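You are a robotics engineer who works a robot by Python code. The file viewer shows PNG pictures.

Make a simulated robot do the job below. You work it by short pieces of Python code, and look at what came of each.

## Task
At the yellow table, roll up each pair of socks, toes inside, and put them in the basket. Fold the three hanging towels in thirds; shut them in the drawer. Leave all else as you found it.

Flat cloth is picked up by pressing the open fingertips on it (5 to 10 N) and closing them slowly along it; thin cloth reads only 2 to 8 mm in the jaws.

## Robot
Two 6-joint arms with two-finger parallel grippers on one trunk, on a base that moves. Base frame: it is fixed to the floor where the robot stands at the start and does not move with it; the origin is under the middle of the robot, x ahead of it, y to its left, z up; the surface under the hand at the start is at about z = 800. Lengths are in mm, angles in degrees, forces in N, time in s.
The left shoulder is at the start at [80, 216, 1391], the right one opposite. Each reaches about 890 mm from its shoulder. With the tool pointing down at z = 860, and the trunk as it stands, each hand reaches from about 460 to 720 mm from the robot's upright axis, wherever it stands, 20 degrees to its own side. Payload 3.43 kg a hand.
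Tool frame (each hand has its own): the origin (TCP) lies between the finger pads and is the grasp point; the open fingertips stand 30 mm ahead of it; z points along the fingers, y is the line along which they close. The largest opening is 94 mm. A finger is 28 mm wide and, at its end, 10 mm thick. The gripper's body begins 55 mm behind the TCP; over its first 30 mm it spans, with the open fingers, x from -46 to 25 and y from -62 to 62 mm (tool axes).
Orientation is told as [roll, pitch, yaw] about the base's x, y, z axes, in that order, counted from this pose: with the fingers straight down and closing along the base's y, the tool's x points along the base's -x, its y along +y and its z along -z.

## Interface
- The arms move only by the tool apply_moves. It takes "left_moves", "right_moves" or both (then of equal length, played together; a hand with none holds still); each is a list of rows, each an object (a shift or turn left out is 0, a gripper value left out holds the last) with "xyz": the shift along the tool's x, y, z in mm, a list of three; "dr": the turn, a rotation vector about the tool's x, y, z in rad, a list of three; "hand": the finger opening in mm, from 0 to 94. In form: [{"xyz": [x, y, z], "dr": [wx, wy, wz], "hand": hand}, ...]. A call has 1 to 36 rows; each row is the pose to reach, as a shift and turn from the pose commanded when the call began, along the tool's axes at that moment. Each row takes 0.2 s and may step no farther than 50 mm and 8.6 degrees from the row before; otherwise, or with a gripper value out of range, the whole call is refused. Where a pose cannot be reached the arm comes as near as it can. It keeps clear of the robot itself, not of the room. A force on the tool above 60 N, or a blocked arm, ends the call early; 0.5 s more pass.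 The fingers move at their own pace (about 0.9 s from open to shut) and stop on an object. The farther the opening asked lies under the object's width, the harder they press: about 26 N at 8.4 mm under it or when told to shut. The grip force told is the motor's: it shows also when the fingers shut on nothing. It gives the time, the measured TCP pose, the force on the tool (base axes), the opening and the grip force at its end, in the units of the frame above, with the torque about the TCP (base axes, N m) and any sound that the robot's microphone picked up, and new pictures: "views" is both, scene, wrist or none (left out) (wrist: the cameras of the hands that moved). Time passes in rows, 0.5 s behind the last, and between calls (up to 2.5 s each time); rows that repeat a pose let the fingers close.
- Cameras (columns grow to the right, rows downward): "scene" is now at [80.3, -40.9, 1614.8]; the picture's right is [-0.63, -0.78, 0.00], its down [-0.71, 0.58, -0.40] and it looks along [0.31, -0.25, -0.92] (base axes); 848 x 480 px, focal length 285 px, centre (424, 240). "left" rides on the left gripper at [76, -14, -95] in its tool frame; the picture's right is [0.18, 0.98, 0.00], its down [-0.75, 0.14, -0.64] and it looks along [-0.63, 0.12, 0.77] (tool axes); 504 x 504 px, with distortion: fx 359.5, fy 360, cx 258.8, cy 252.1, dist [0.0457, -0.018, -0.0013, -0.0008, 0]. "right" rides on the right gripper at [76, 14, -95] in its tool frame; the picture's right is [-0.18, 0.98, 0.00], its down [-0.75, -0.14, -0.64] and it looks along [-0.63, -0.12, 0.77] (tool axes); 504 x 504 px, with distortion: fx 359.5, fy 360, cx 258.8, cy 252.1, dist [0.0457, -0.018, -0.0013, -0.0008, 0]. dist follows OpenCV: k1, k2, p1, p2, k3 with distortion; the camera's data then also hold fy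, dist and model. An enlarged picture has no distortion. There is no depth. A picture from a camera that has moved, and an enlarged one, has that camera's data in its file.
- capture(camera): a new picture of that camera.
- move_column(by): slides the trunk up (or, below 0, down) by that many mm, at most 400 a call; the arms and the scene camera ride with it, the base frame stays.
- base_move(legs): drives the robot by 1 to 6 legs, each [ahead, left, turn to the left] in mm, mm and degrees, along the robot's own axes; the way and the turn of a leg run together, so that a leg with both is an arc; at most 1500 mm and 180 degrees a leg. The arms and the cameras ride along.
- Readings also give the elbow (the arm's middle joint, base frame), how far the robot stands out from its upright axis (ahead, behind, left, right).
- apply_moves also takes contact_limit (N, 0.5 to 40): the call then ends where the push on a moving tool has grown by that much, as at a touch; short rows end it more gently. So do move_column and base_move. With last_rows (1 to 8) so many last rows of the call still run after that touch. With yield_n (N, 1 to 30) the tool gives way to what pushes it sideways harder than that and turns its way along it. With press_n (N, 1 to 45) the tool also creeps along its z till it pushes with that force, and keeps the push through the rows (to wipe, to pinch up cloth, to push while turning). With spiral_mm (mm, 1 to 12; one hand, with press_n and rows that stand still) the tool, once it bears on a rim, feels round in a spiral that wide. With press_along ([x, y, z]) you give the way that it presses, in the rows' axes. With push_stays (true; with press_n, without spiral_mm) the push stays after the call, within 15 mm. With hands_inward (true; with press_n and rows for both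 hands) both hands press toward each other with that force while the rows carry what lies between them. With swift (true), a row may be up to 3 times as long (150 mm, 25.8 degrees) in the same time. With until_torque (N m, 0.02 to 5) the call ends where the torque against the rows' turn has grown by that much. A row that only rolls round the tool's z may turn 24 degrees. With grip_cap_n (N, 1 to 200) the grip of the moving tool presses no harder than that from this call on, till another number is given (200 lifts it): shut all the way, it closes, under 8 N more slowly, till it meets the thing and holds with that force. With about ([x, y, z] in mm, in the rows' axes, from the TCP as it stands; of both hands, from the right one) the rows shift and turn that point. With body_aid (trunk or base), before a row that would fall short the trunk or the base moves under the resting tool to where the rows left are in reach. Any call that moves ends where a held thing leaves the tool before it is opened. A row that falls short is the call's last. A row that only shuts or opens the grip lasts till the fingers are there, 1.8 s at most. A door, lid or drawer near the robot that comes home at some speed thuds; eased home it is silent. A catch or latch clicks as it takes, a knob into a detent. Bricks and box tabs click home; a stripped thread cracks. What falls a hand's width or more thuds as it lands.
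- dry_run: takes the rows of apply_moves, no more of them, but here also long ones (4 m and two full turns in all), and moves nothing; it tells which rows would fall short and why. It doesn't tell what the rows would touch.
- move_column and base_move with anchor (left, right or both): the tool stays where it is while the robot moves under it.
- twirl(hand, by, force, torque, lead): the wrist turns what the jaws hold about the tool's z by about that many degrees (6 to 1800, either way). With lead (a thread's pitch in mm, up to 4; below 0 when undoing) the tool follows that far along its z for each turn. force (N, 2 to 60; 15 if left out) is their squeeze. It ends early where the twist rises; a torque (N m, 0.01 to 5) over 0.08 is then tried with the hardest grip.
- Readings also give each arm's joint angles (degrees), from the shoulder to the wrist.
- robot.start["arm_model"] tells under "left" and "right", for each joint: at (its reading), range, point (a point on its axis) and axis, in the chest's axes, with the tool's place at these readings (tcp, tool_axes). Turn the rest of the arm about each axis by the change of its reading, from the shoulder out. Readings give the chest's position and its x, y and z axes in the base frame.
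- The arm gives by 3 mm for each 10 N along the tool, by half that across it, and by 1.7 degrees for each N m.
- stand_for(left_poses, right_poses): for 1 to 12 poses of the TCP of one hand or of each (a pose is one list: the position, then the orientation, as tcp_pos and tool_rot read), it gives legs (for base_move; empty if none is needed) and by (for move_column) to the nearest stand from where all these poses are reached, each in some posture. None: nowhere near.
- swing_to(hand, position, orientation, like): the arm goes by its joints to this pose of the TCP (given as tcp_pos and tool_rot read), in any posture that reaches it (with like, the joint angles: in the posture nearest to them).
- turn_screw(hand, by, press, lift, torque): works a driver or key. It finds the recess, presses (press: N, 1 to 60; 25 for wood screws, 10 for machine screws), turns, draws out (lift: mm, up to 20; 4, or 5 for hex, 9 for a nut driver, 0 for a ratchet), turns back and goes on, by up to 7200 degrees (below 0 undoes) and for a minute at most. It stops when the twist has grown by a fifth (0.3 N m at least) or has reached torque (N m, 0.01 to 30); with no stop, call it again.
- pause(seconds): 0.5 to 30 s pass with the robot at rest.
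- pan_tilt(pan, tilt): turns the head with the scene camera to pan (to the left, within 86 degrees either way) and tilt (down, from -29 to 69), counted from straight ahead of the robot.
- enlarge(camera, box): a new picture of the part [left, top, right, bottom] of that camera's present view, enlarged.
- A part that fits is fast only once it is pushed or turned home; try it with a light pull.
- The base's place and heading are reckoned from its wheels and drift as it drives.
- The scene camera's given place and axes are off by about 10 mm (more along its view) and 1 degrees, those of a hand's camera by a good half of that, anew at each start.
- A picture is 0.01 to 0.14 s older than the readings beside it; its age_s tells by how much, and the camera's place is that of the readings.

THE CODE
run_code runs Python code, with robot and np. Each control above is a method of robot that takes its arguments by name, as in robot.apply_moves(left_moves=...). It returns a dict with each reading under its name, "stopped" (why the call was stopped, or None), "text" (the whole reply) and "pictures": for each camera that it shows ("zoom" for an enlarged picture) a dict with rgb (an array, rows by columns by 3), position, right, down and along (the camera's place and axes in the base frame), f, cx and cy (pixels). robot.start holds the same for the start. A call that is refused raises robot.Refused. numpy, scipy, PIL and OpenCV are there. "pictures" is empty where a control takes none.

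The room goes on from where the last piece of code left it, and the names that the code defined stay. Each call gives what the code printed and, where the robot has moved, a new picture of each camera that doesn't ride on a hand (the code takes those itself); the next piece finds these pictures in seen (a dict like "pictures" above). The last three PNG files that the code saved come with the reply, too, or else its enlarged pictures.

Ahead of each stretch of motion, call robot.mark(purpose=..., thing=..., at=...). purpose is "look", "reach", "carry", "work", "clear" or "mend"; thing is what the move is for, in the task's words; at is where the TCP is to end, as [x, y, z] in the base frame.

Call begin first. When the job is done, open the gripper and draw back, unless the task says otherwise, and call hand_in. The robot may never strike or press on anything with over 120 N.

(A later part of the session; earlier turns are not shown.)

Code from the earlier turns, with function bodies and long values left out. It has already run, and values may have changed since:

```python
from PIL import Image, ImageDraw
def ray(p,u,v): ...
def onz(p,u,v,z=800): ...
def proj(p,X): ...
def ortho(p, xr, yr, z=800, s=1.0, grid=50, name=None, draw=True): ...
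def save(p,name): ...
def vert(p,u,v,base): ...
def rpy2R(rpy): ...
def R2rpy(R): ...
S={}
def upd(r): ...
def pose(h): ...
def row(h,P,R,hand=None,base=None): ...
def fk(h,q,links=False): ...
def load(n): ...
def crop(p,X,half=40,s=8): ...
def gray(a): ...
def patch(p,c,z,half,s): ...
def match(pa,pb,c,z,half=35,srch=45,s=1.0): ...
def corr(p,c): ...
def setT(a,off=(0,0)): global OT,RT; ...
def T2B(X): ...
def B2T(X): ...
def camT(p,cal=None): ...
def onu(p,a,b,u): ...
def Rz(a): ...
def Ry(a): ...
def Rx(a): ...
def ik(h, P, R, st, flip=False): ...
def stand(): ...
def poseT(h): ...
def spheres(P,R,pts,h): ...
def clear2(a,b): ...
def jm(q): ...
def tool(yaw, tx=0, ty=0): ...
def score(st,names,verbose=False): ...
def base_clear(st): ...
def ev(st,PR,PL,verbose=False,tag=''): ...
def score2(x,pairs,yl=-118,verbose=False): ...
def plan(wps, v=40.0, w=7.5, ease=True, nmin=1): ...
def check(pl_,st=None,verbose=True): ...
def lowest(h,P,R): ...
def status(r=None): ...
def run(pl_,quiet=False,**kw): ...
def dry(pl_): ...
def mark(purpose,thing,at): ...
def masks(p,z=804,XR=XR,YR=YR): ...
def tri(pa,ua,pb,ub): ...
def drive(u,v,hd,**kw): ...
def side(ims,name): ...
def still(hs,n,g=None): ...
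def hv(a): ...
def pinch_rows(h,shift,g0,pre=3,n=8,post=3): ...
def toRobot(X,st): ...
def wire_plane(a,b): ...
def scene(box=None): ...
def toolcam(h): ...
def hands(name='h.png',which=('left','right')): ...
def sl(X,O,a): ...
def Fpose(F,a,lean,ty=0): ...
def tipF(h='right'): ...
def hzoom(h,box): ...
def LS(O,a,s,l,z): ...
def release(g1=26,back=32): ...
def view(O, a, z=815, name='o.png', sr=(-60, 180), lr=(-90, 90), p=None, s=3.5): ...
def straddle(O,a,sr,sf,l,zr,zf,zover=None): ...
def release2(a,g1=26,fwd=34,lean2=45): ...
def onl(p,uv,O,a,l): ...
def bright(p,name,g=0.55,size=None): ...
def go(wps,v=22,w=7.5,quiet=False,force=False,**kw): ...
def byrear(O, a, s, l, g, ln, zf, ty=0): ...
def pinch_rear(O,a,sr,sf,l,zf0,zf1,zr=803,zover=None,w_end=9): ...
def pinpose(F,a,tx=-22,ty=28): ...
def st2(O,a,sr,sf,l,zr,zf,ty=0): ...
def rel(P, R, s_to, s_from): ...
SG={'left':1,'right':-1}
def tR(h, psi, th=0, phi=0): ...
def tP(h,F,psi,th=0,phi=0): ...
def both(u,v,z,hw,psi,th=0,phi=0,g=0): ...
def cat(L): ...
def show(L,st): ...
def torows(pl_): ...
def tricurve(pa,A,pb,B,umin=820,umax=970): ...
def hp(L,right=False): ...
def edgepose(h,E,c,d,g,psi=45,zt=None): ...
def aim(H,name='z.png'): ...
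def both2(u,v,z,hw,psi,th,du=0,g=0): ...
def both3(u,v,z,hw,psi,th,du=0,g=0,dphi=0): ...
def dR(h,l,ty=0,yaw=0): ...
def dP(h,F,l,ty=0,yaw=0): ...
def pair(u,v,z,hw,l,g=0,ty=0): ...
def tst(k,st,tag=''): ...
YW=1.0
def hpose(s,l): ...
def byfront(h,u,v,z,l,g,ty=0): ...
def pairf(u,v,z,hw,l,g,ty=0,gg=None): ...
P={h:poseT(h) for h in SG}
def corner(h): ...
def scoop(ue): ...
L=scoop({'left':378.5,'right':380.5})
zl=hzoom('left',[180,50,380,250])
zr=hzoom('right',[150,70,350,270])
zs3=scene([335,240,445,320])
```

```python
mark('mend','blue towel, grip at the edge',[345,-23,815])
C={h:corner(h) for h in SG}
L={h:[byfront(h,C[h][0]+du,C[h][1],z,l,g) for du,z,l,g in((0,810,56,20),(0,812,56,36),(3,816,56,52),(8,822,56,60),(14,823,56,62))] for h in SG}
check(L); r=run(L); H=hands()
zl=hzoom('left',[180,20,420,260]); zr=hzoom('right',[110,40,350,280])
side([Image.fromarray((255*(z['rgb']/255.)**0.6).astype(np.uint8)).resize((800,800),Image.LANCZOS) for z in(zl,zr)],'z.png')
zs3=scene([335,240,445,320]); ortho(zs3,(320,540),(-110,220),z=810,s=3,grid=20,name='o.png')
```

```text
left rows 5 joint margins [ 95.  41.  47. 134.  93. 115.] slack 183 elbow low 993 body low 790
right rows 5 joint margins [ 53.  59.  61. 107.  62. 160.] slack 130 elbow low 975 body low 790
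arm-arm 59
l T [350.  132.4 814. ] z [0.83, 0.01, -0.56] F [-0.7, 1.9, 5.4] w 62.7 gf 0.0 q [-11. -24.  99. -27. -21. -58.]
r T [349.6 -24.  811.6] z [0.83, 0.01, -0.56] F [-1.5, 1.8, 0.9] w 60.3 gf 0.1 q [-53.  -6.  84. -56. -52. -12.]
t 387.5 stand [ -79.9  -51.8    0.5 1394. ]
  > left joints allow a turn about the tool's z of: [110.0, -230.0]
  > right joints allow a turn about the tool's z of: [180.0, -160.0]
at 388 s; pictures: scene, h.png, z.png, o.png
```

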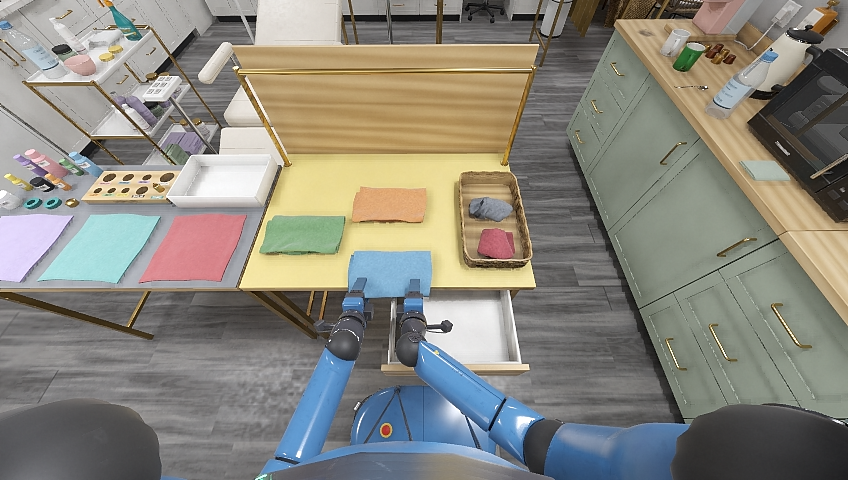

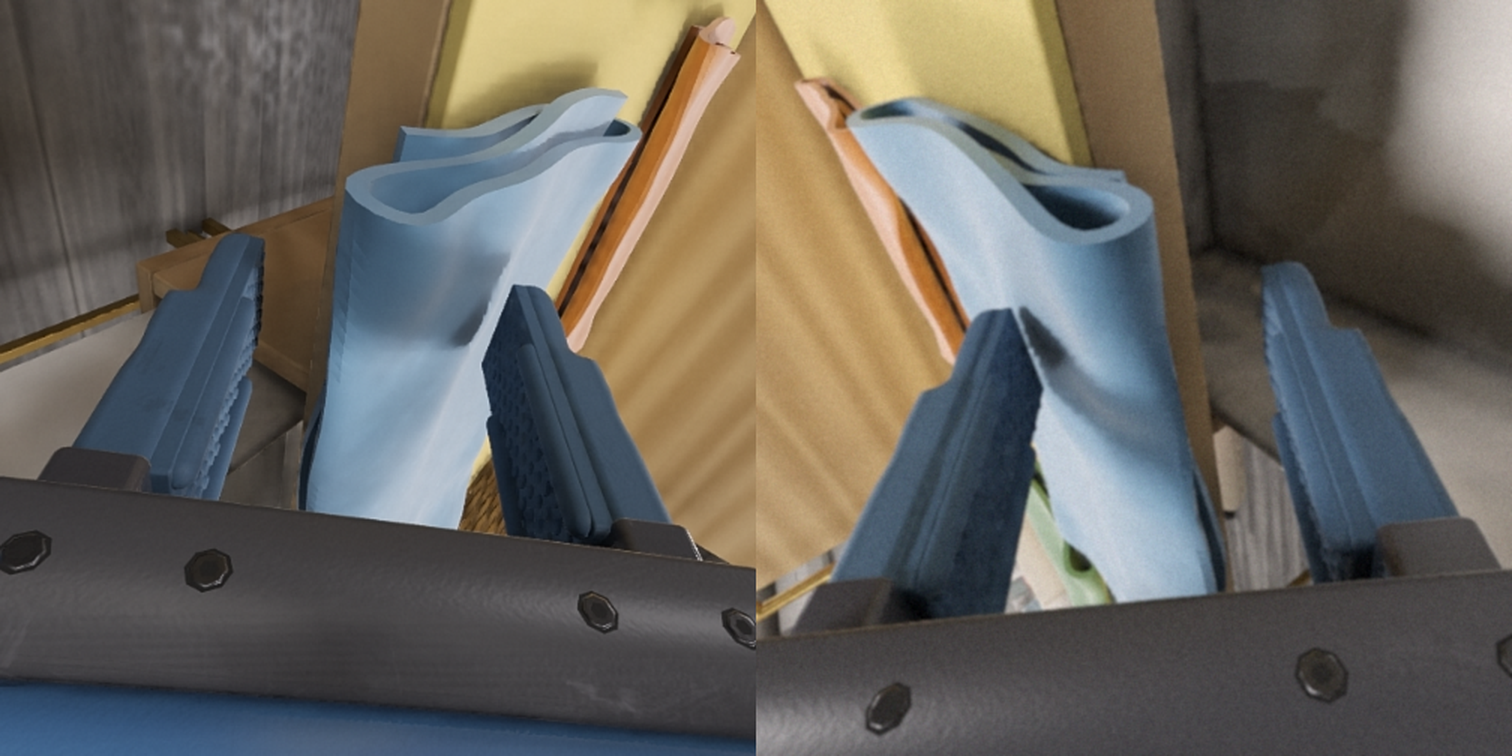

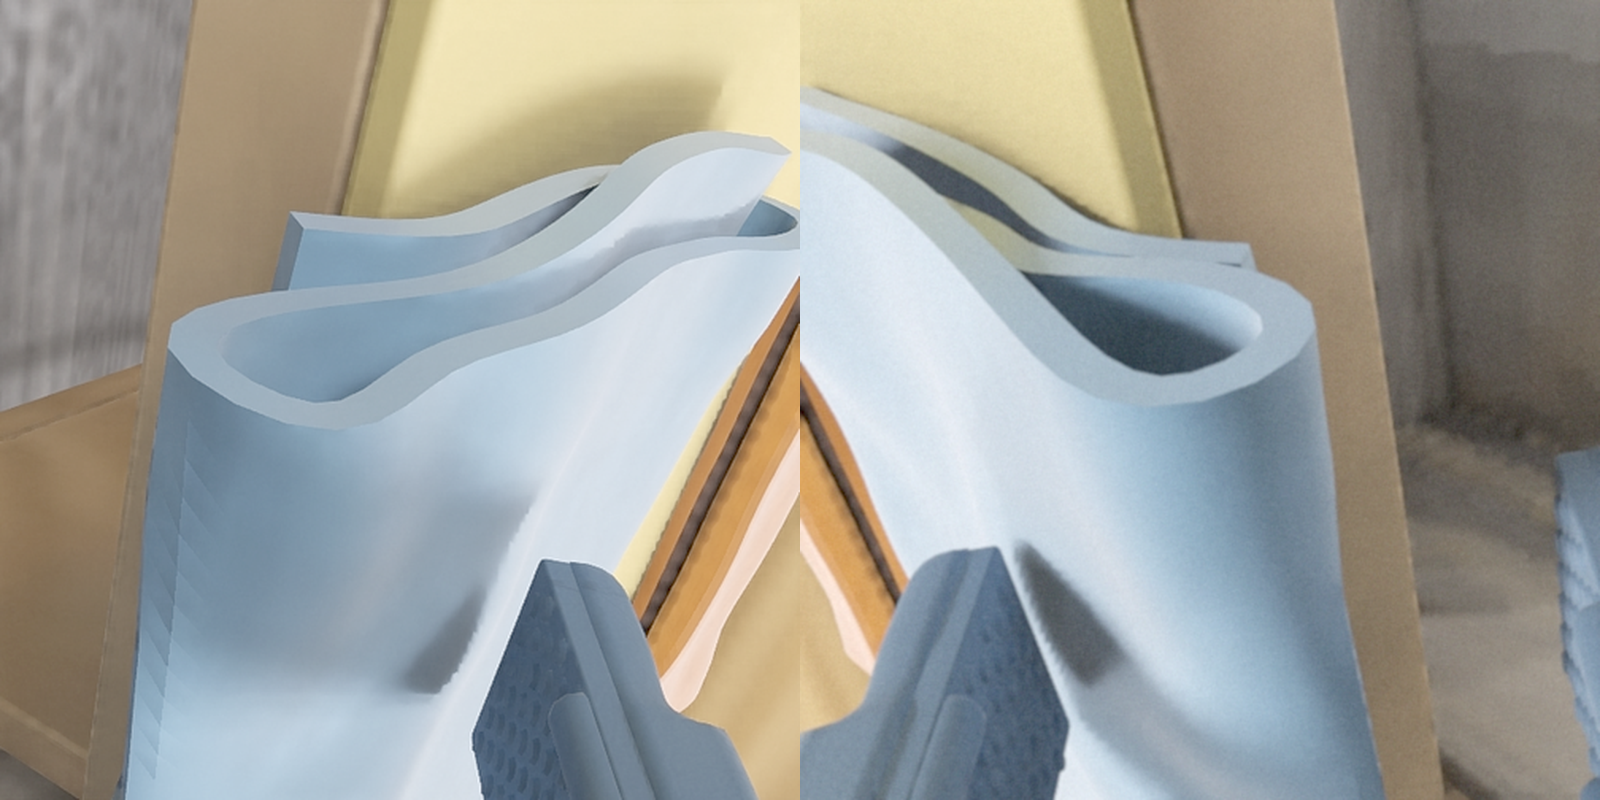

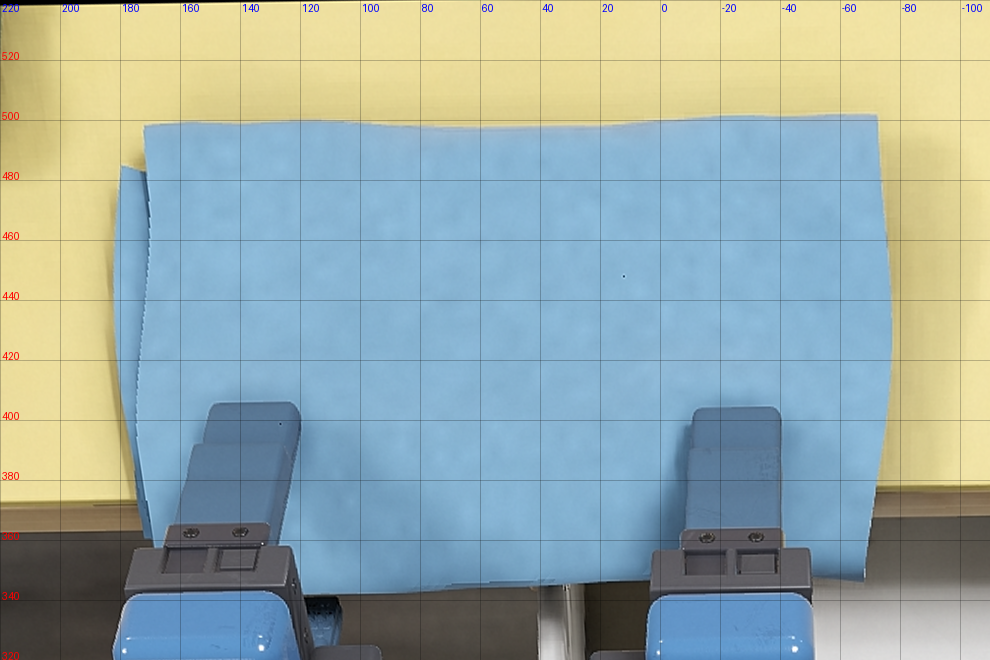

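```python
k_=504/800
for nm,z,pts in(('L',zl,[(395,100),(365,100)]),('R',zr,[(1130-800,100),(1157-800,100)])):
    print(nm,'top of chamfer',onz(z,pts[0][0]*k_,pts[0][1]*k_,800.5).round(1),'yellow/wood',onz(z,pts[1][0]*k_,pts[1][1]*k_,798.5).round(1))
for nm,z,uv,v_ in(('C L',zl,(290,213),174),('C R',zr,(1250-800,243),-68),('fold L',zl,(170,330),171),('fold R',zr,(1312-800,320),-68)):
    o,d=ray(z,uv[0]*k_,uv[1]*k_); print(nm,(o+d*(v_-o[1])/d[1]).round(1))
print(corner('left'),corner('right'))
for h,z in(('left',zl),('right',zr)):
    P,R=poseT(h); c=R[:,1] if R[0,1]+R[2,1]>0 else -R[:,1]
    print(h,[ (proj(z,corner(h)+R[:,0]*x)/k_).round(0) for x in(14,-14)])
```

```text
L top of chamfer [371.3 188.1 800.5] yellow/wood [369.6 187.6 798.5]
R top of chamfer [366.2 -80.4 800.5] yellow/wood [365.3 -80.  798.5]
C L [377.9 174.  788.8]
C R [360.3 -68.  795.2]
fold L [346.7 171.  797.6]
fold R [341.5 -68.  801.6]
[392.3 133.1 823.3] [391.3 -23.3 819.8]
left [array([548., 544.]), array([474., 730.])]
right [array([180., 532.]), array([255., 718.])]
at 388 s; pictures: none, as the robot has not moved
```

```python
V={'left':133,'right':-23}; du={'left':0,'right':2.5}
def seqf(rows,V=V,du=du): return {h:[byfront(h,u+du[h],V[h],z,l,g) for u,z,l,g in rows] for h in SG}
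L=seqf([(402,820,56,62),(405,812,56,62),(405,807,56,62),(402,806.8,56,62),(394,806.8,56,62),(386,806.8,56,62),(381,806.8,56,62)])
r=run(L); 
L=seqf([(381,814,58,60),(377,822,64,56),(373,824,70,52)]); check(L); dry(L)
r=run(L); H=hands()
zl=hzoom('left',[130,20,390,280]); zr=hzoom('right',[130,40,390,300])
side([Image.fromarray((255*(z['rgb']/255.)**0.6).astype(np.uint8)).resize((800,800),Image.LANCZOS) for z in(zl,zr)],'z.png')
zs3=scene([335,240,445,320]); ortho(zs3,(300,520),(-110,220),z=803,s=3,grid=20,name='o.png')
```

```text
l T [339.5 131.7 799.1] z [0.83, 0.02, -0.55] F [-1.0, 1.0, 8.1] w 63.6 gf 2.3 q [-12. -24.  96. -35. -19. -50.]
r T [342.2 -23.4 799.5] z [0.83, 0.01, -0.55] F [1.4, 1.4, 4.5] w 61.2 gf 2.2 q [-54.  -6.  81. -59. -52.  -8.]
t 389.3 stand [ -80.1  -51.8    0.5 1394. ]
  > left joints allow a turn about the tool's z of: [120.0, -220.0]
  > right joints allow a turn about the tool's z of: [180.0, -160.0]
left rows 3 joint margins [ 93.  41.  51.  55.  97. 126.] slack 148 elbow low 994 body low 770
right rows 3 joint margins [ 49.  59.  65.  84.  61. 160.] slack 98 elbow low 974 body low 770
arm-arm 60
dry: every row is in reach
l T [335.1 132.5 808.6] z [0.94, 0.02, -0.35] F [-0.7, 1.8, 4.3] w 51.5 gf 0.0 q [ -15.  -25.   90. -105.  -15.   21.]
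r T [338.7 -23.8 807.8] z [0.94, 0.01, -0.35] F [-1.1, 0.9, 1.5] w 52.2 gf 0.0 q [-58.  -6.  75. -79. -54.  12.]
t 391.1 stand [ -79.6  -51.8    0.5 1394. ]
  > left joints allow a turn about the tool's z of: [200.0, -150.0]
  > right joints allow a turn about the tool's z of: [160.0, -180.0]
at 391 s; pictures: scene, h.png, z.png, o.png
```

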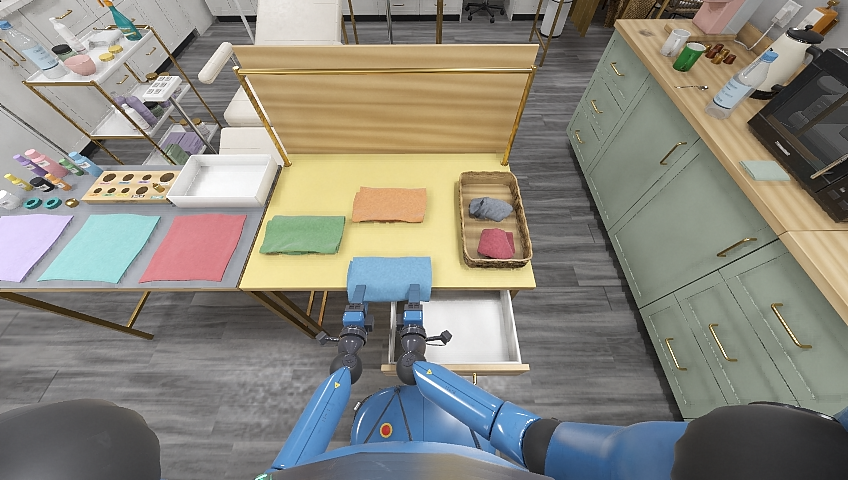

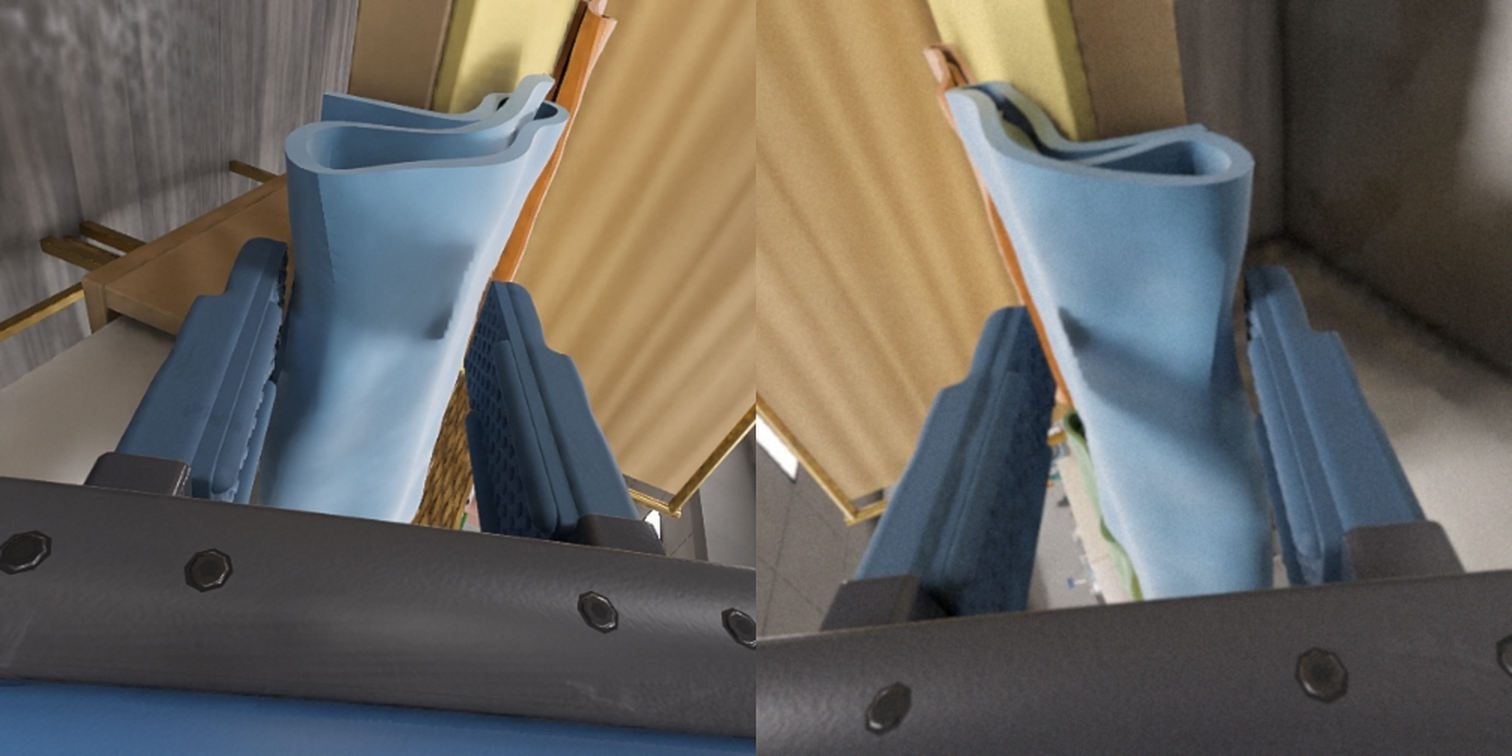

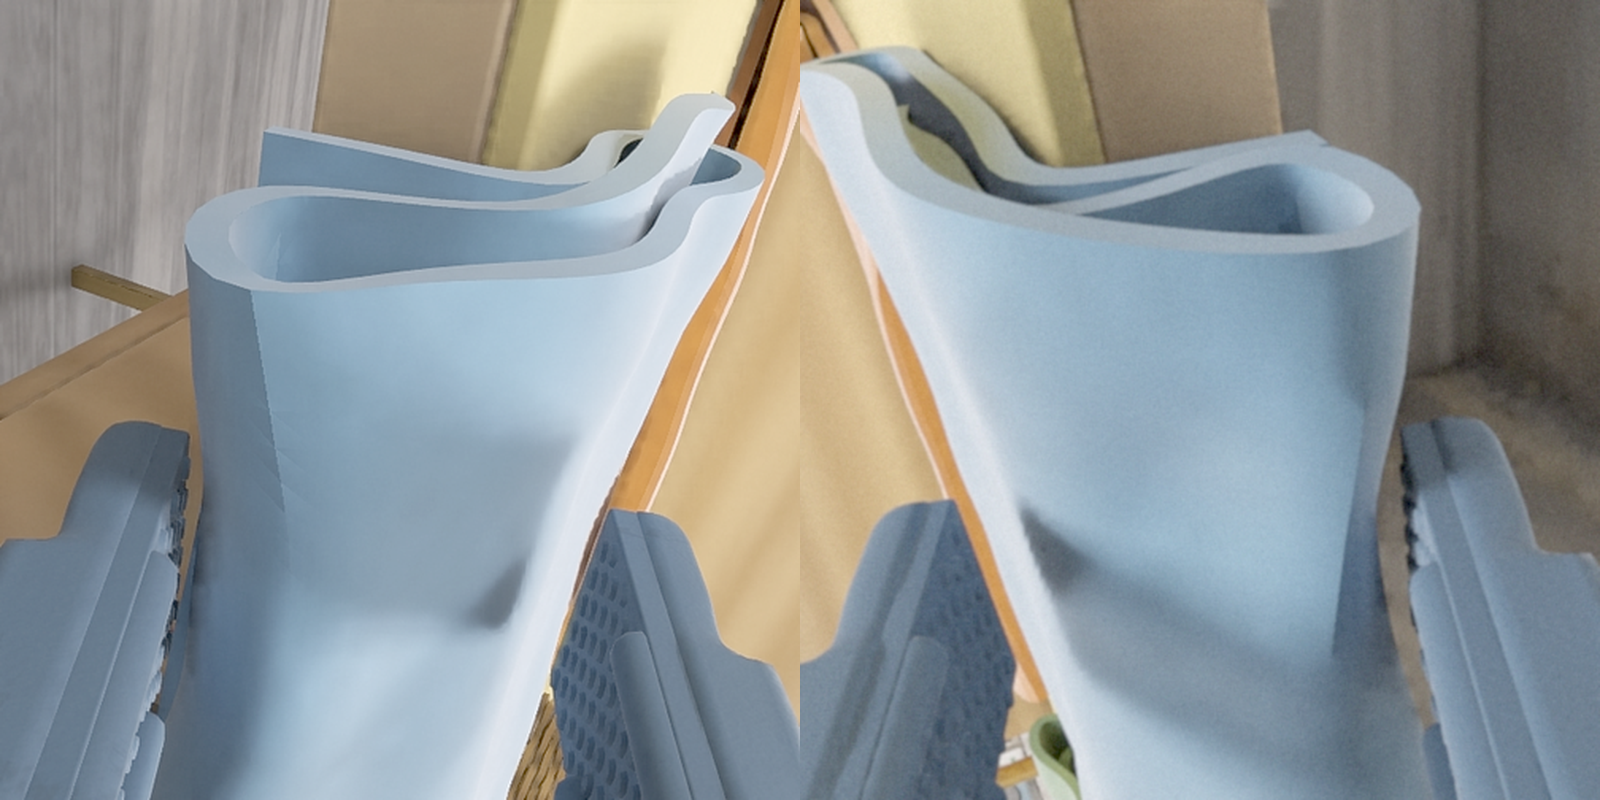

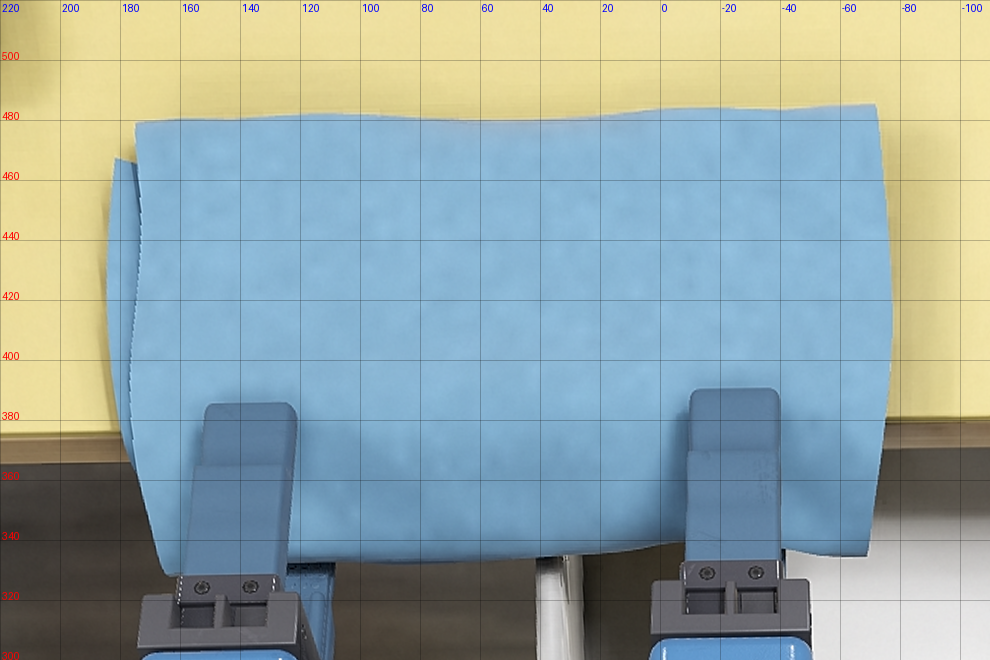

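```python
for nm,z,uv in(('C L',zl,(265,130)),('C R',zr,(1311-800,132)),('C mid L',zl,(185,620)),('edge L',zl,(485,160)),('edge R',zr,(1101-800,160)),('loop L',zl,(186,245)),('loop R',zr,(1420-800,210))):
    print(nm,[onu(z,uv[0]*k_,uv[1]*k_,u_).round(0)[1:] for u_ in(335,345,355,365,376)])
for h,z,uv in(('left',zl,(188,433)),('right',zr,(1403-800,425))):
    P,R=poseT(h); c=R[:,1] if R[0,1]+R[2,1]>0 else -R[:,1]; X=corner(h)-c*S[h+'_gripper_width']; print(h,X.round(1),(proj(z,X+R[:,0]*12)/k_).round(0),uv)
```

```text
C L [array([184., 786.]), array([182., 782.]), array([179., 778.]), array([177., 773.]), array([174., 768.])]
C R [array([-77., 785.]), array([-74., 781.]), array([-71., 777.]), array([-68., 772.]), array([-64., 767.])]
C mid L [array([133., 784.]), array([125., 779.]), array([117., 774.]), array([109., 770.]), array([100., 764.])]
edge L [array([187., 805.]), array([185., 803.]), array([183., 801.]), array([181., 798.]), array([178., 795.])]
edge R [array([-79., 802.]), array([-77., 800.]), array([-74., 798.]), array([-71., 795.]), array([-68., 793.])]
loop L [array([173., 780.]), array([169., 775.]), array([166., 770.]), array([162., 765.]), array([158., 759.])]
loop R [array([-68., 776.]), array([-64., 771.]), array([-60., 765.]), array([-56., 760.]), array([-52., 754.])]
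left [354.1 133.  773.9] [197. 432.] (188, 433)
right [357.5 -23.6 772.8] [563. 428.] (603, 425)
at 391 s; pictures: none, as the robot has not moved
```

```python
def byr(h,u,v,z,l,g,gg=None):
    c=Rz(YW)@np.array([np.cos(np.radians(l)),0,np.sin(np.radians(l))])
    return (*dP(h,np.array([u,v,z],float)+c*g/2,l,0,YW),g if gg is None else gg)
def seqr(rows,V=V,du=du): return {h:[byr(h,r_[0]+du[h],V[h],*r_[1:]) for r_ in rows] for h in SG}
du={'left':0,'right':3.5}
L=seqr([(355,766,69,58),(364,764,68,60),(370,765,68,60),(370,774,68,51),(368,784,68,40),(365,793,68,30),(363,800,68,20)]+[(363,803,68,9.5,0)]*4,V,du)
check(L); dry(L); assert robot.dry_run(**torows(L))['text'].startswith('every')
r=run(L); H=hands()
zl=hzoom('left',[160,40,380,260]); zr=hzoom('right',[140,60,360,280])
side([Image.fromarray((255*(z['rgb']/255.)**0.6).astype(np.uint8)).resize((800,800),Image.LANCZOS) for z in(zl,zr)],'z.png')
```

```text
left rows 11 joint margins [ 93.  40.  53.  57. 101. 149.] slack 143 elbow low 990 body low 765
right rows 11 joint margins [ 49.  59.  68.  84.  61. 160.] slack 93 elbow low 974 body low 765
arm-arm 60
dry: every row is in reach
l T [337.2 132.8 818.9] z [0.93, 0.01, -0.37] F [0.6, 0.1, 5.1] w 11.1 gf 26.7 q [-14. -26.  93. -91. -13.   6.]
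r T [340.3 -23.1 819.2] z [0.93, 0.02, -0.37] F [0.8, 2.9, 1.8] w 15.5 gf 23.4 q [-58.  -7.  79. -76. -53.   7.]
t 393.6 stand [ -79.6  -51.8    0.5 1394. ]
  > left_mean force: [0.48, 0.31, 4.91]
  > right_mean force: [0.89, 2.93, 1.8]
  > left joints allow a turn about the tool's z of: [180.0, -160.0]
  > right joints allow a turn about the tool's z of: [160.0, -180.0]
at 394 s; pictures: scene, h.png, z.png
```

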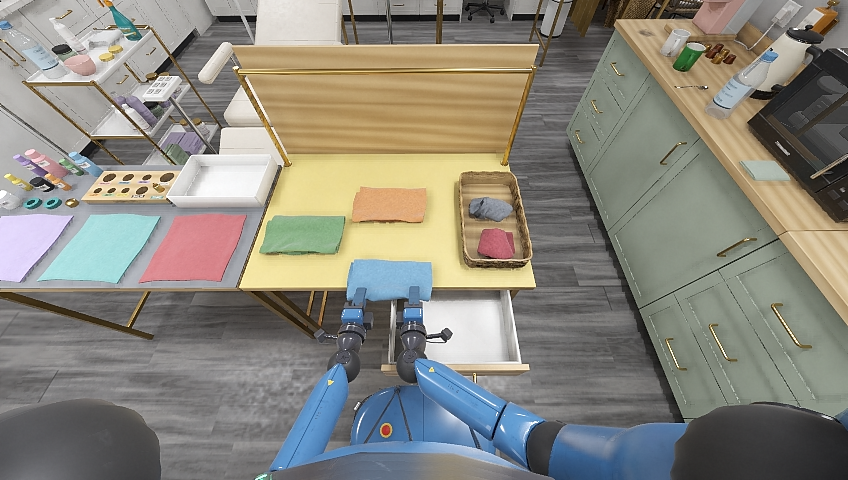

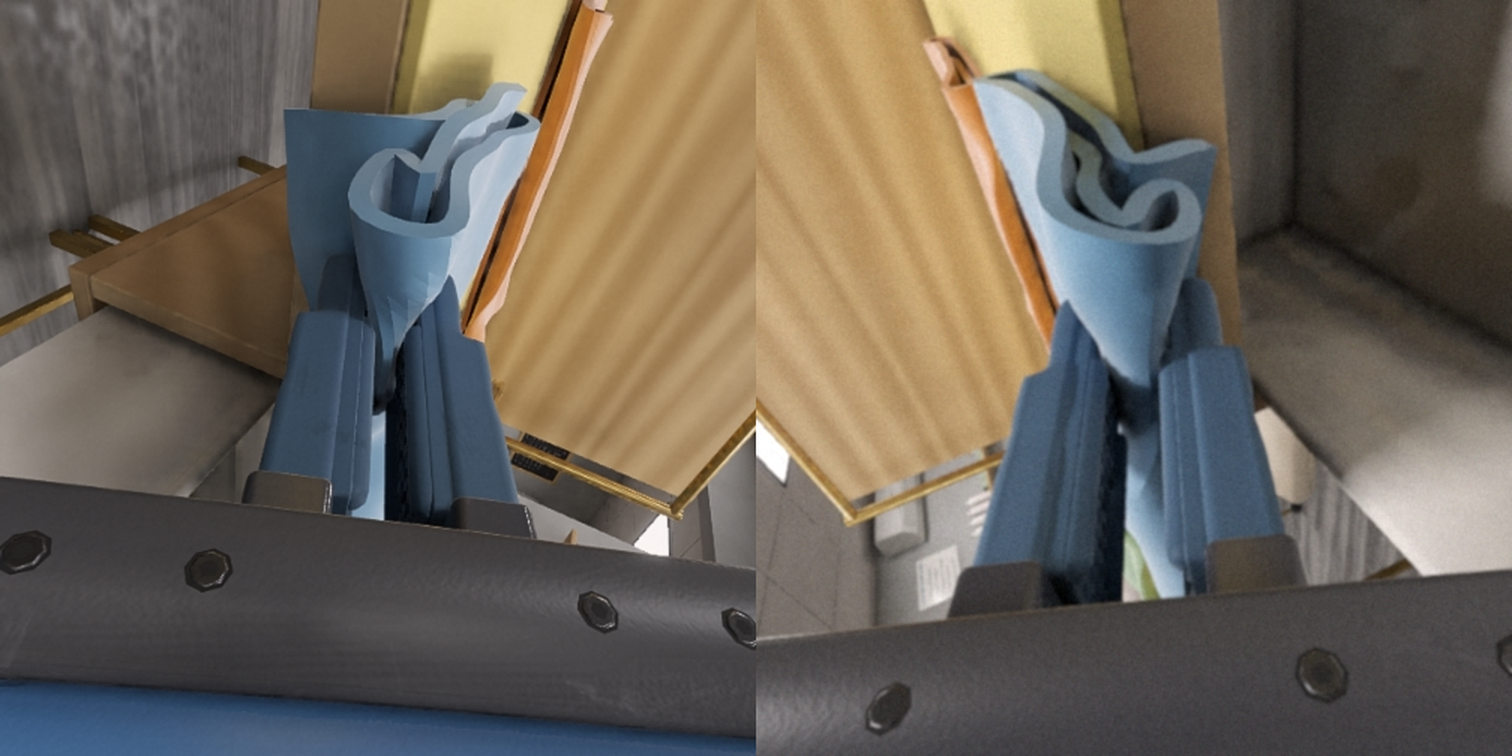

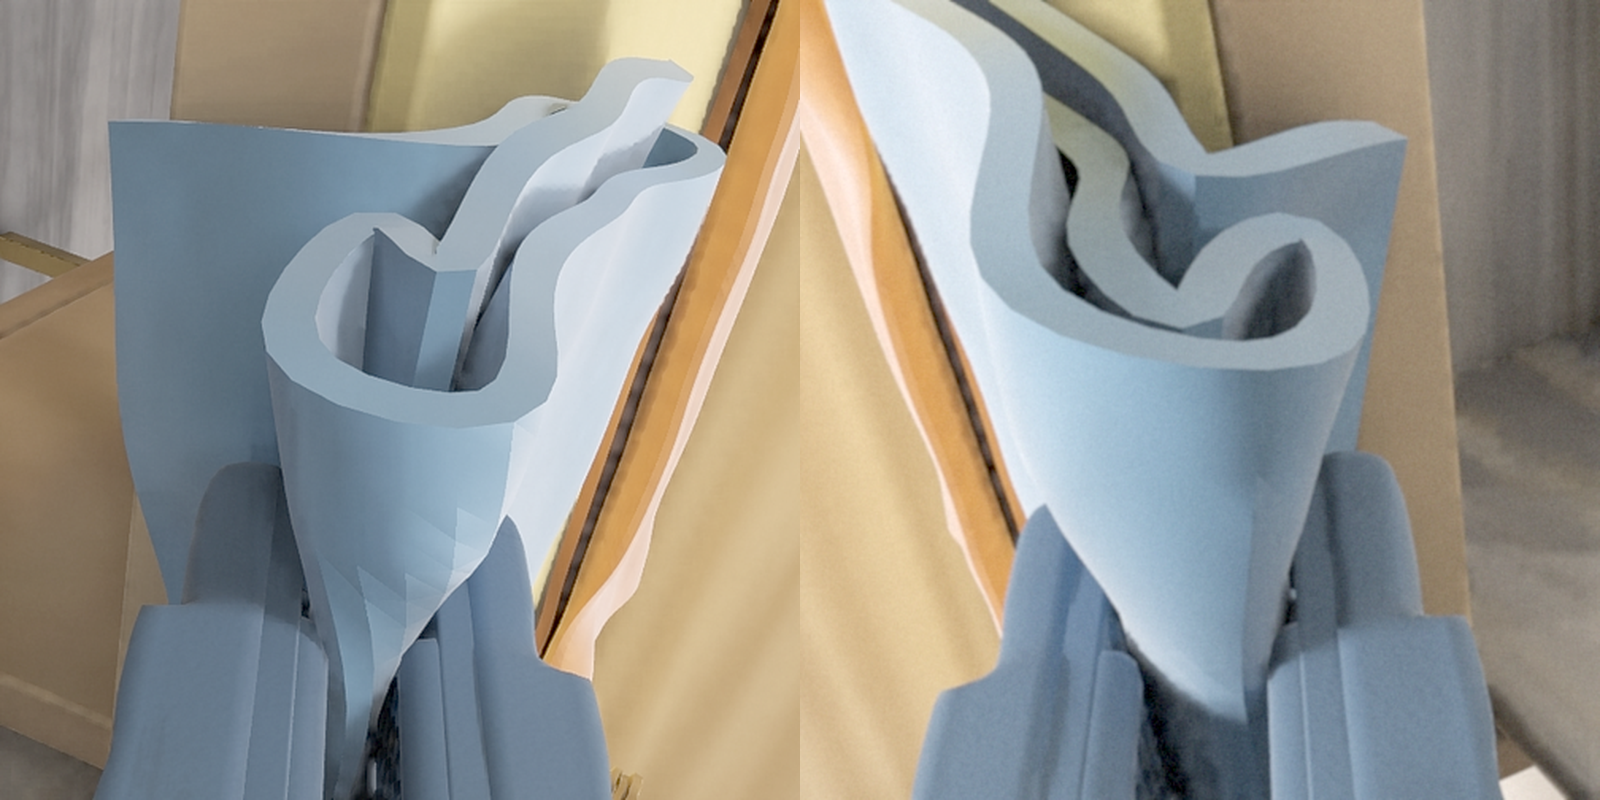

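```python
mark('mend','blue towel, let go at the edge',[335,-23,815])
L=seqf([(366,812,68,26),(366,814,66,44),(369,819,61,58),(378,826,54,64),(392,830,46,64)],V,du); check(L)
r=run(L); H=hands()
zl=hzoom('left',[160,20,420,280]); zr=hzoom('right',[110,40,370,300])
side([Image.fromarray((255*(z['rgb']/255.)**0.6).astype(np.uint8)).resize((800,800),Image.LANCZOS) for z in(zl,zr)],'z.png')
zs3=scene([335,240,445,320]); ortho(zs3,(300,520),(-110,220),z=810,s=3,grid=20,name='o.png')
```

```text
left rows 5 joint margins [93. 39. 41. 68. 77. 99.] slack 156 elbow low 990 body low 771
right rows 5 joint margins [ 48.  58.  55.  87.  56. 144.] slack 105 elbow low 974 body low 771
arm-arm 60
l T [348.2 131.9 827.8] z [0.72, 0.01, -0.69] F [0.3, 0.1, 3.7] w 63.7 gf 0.0 q [-10. -23. 106. -12. -38. -73.]
r T [351.1 -23.7 828.3] z [0.72, 0.01, -0.69] F [-0.9, 0.9, 0.7] w 63.8 gf 0.1 q [-50.  -6.  92. -40. -59. -28.]
t 395.4 stand [ -79.9  -51.7    0.5 1394. ]
  > left joints allow a turn about the tool's z of: [100.0, -240.0]
  > right joints allow a turn about the tool's z of: [200.0, -140.0]
at 396 s; pictures: scene, h.png, z.png, o.png
```

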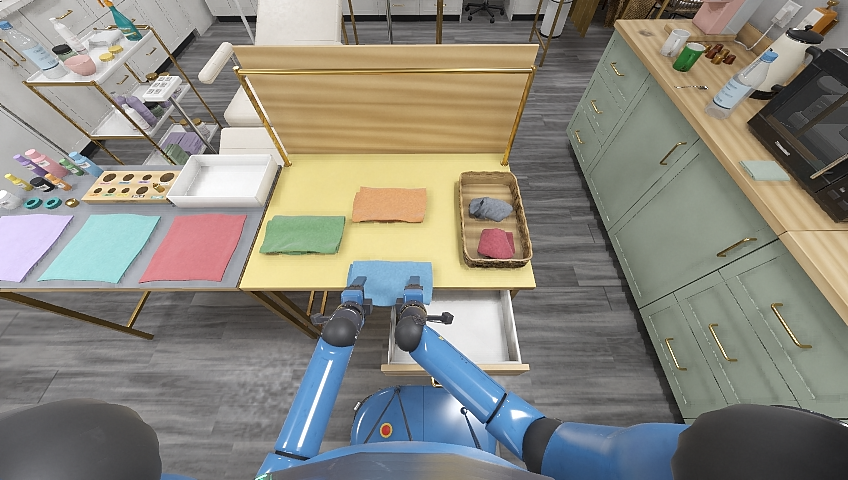

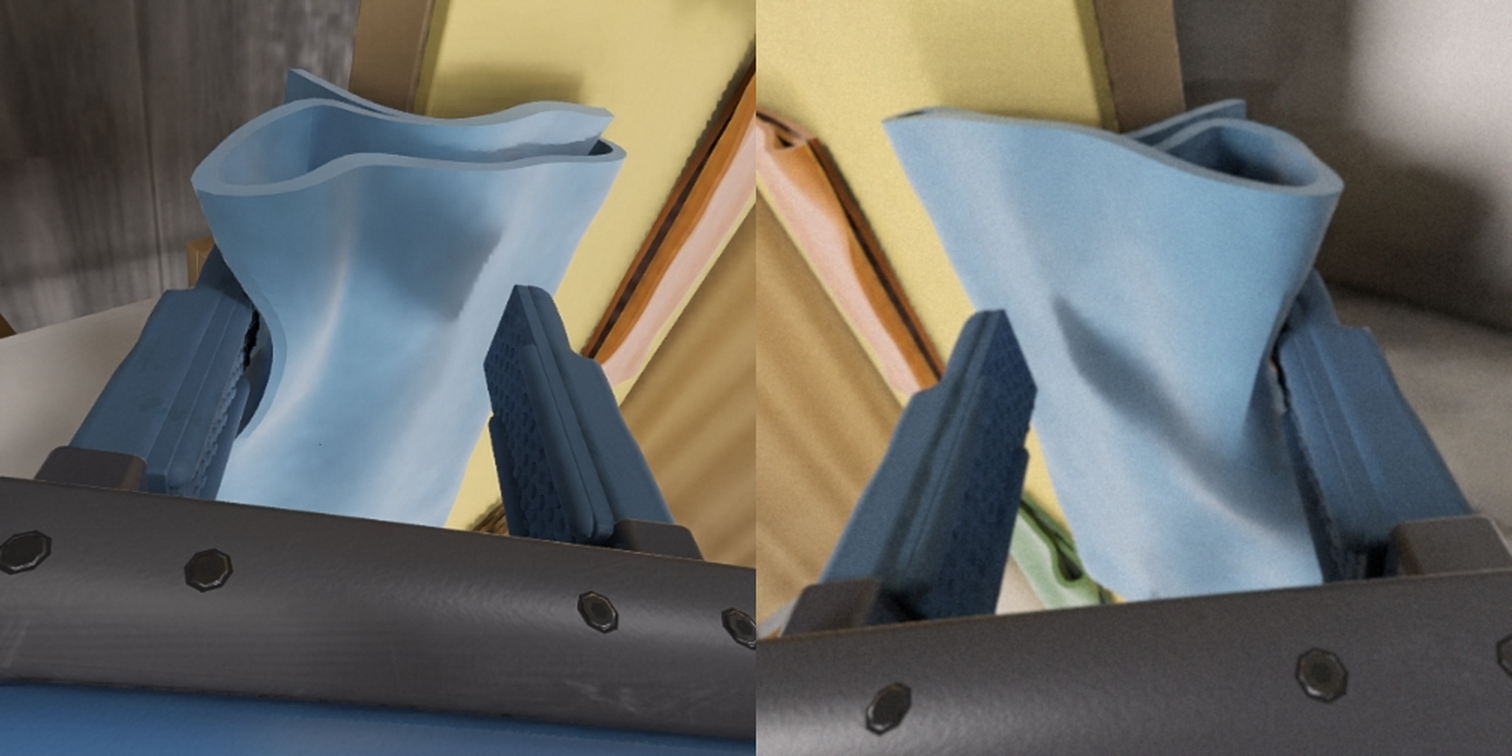

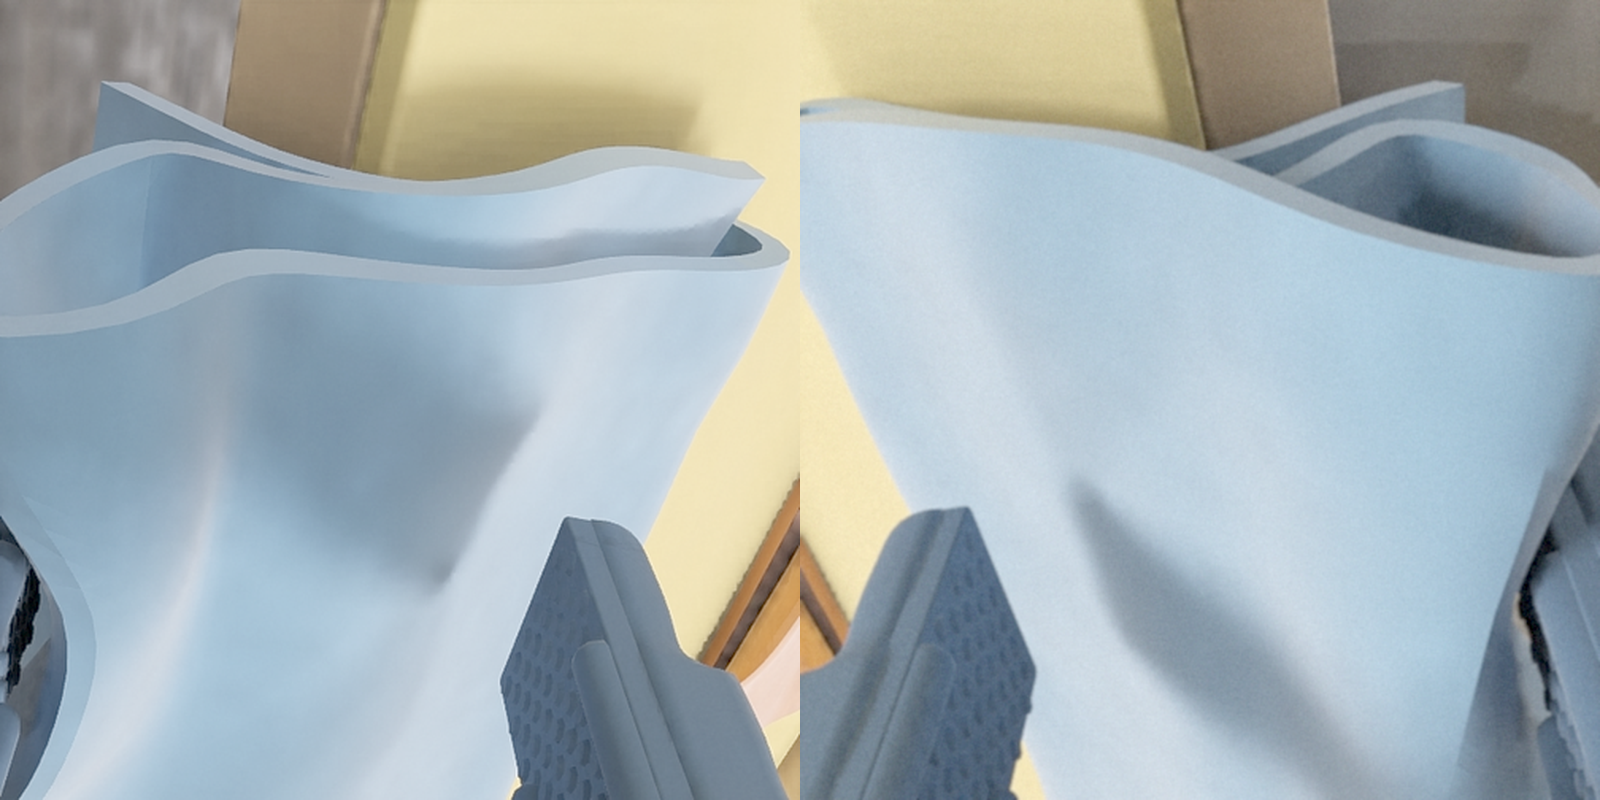

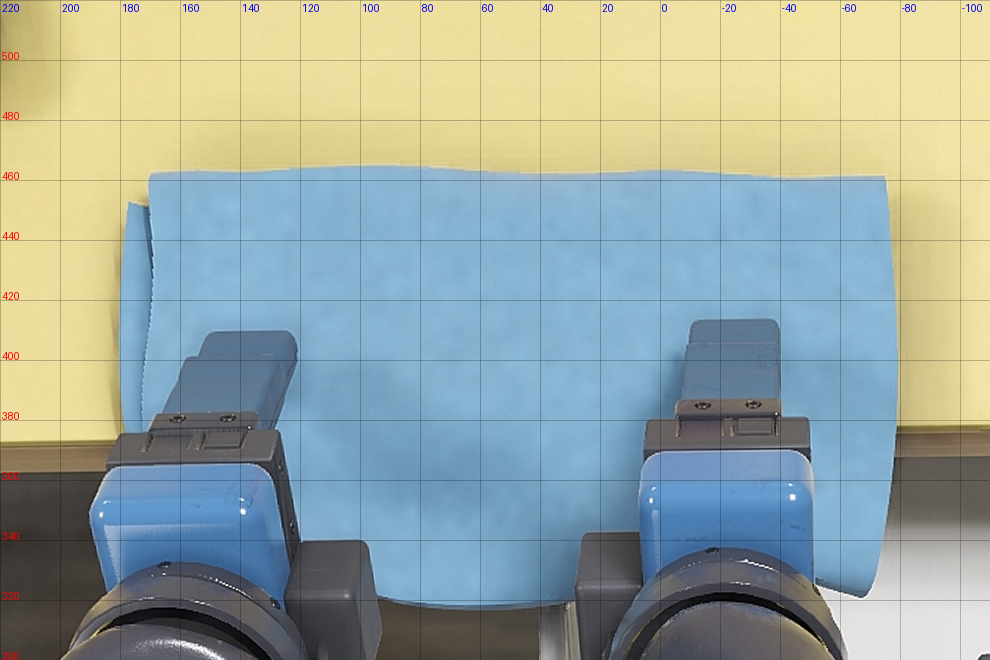

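```python
status()
p=scene(); Image.fromarray(p['rgb']).resize((1696,960),Image.LANCZOS).save('s.png')
hh=hands('h.png')
z=scene([250,100,600,330]); Image.fromarray(z['rgb']).save('z.png')
```

```text
l T [348.2 131.9 827.8] z [0.72, 0.01, -0.69] F [0.3, 0.1, 3.7] w 63.7 gf 0.0 q [-10. -23. 106. -12. -38. -73.]
r T [351.1 -23.7 828.3] z [0.72, 0.01, -0.69] F [-0.9, 0.9, 0.7] w 63.8 gf 0.1 q [-50.  -6.  92. -40. -59. -28.]
t 395.4 stand [ -79.9  -51.7    0.5 1394. ]
at 396 s; pictures: s.png, h.png, z.png
```

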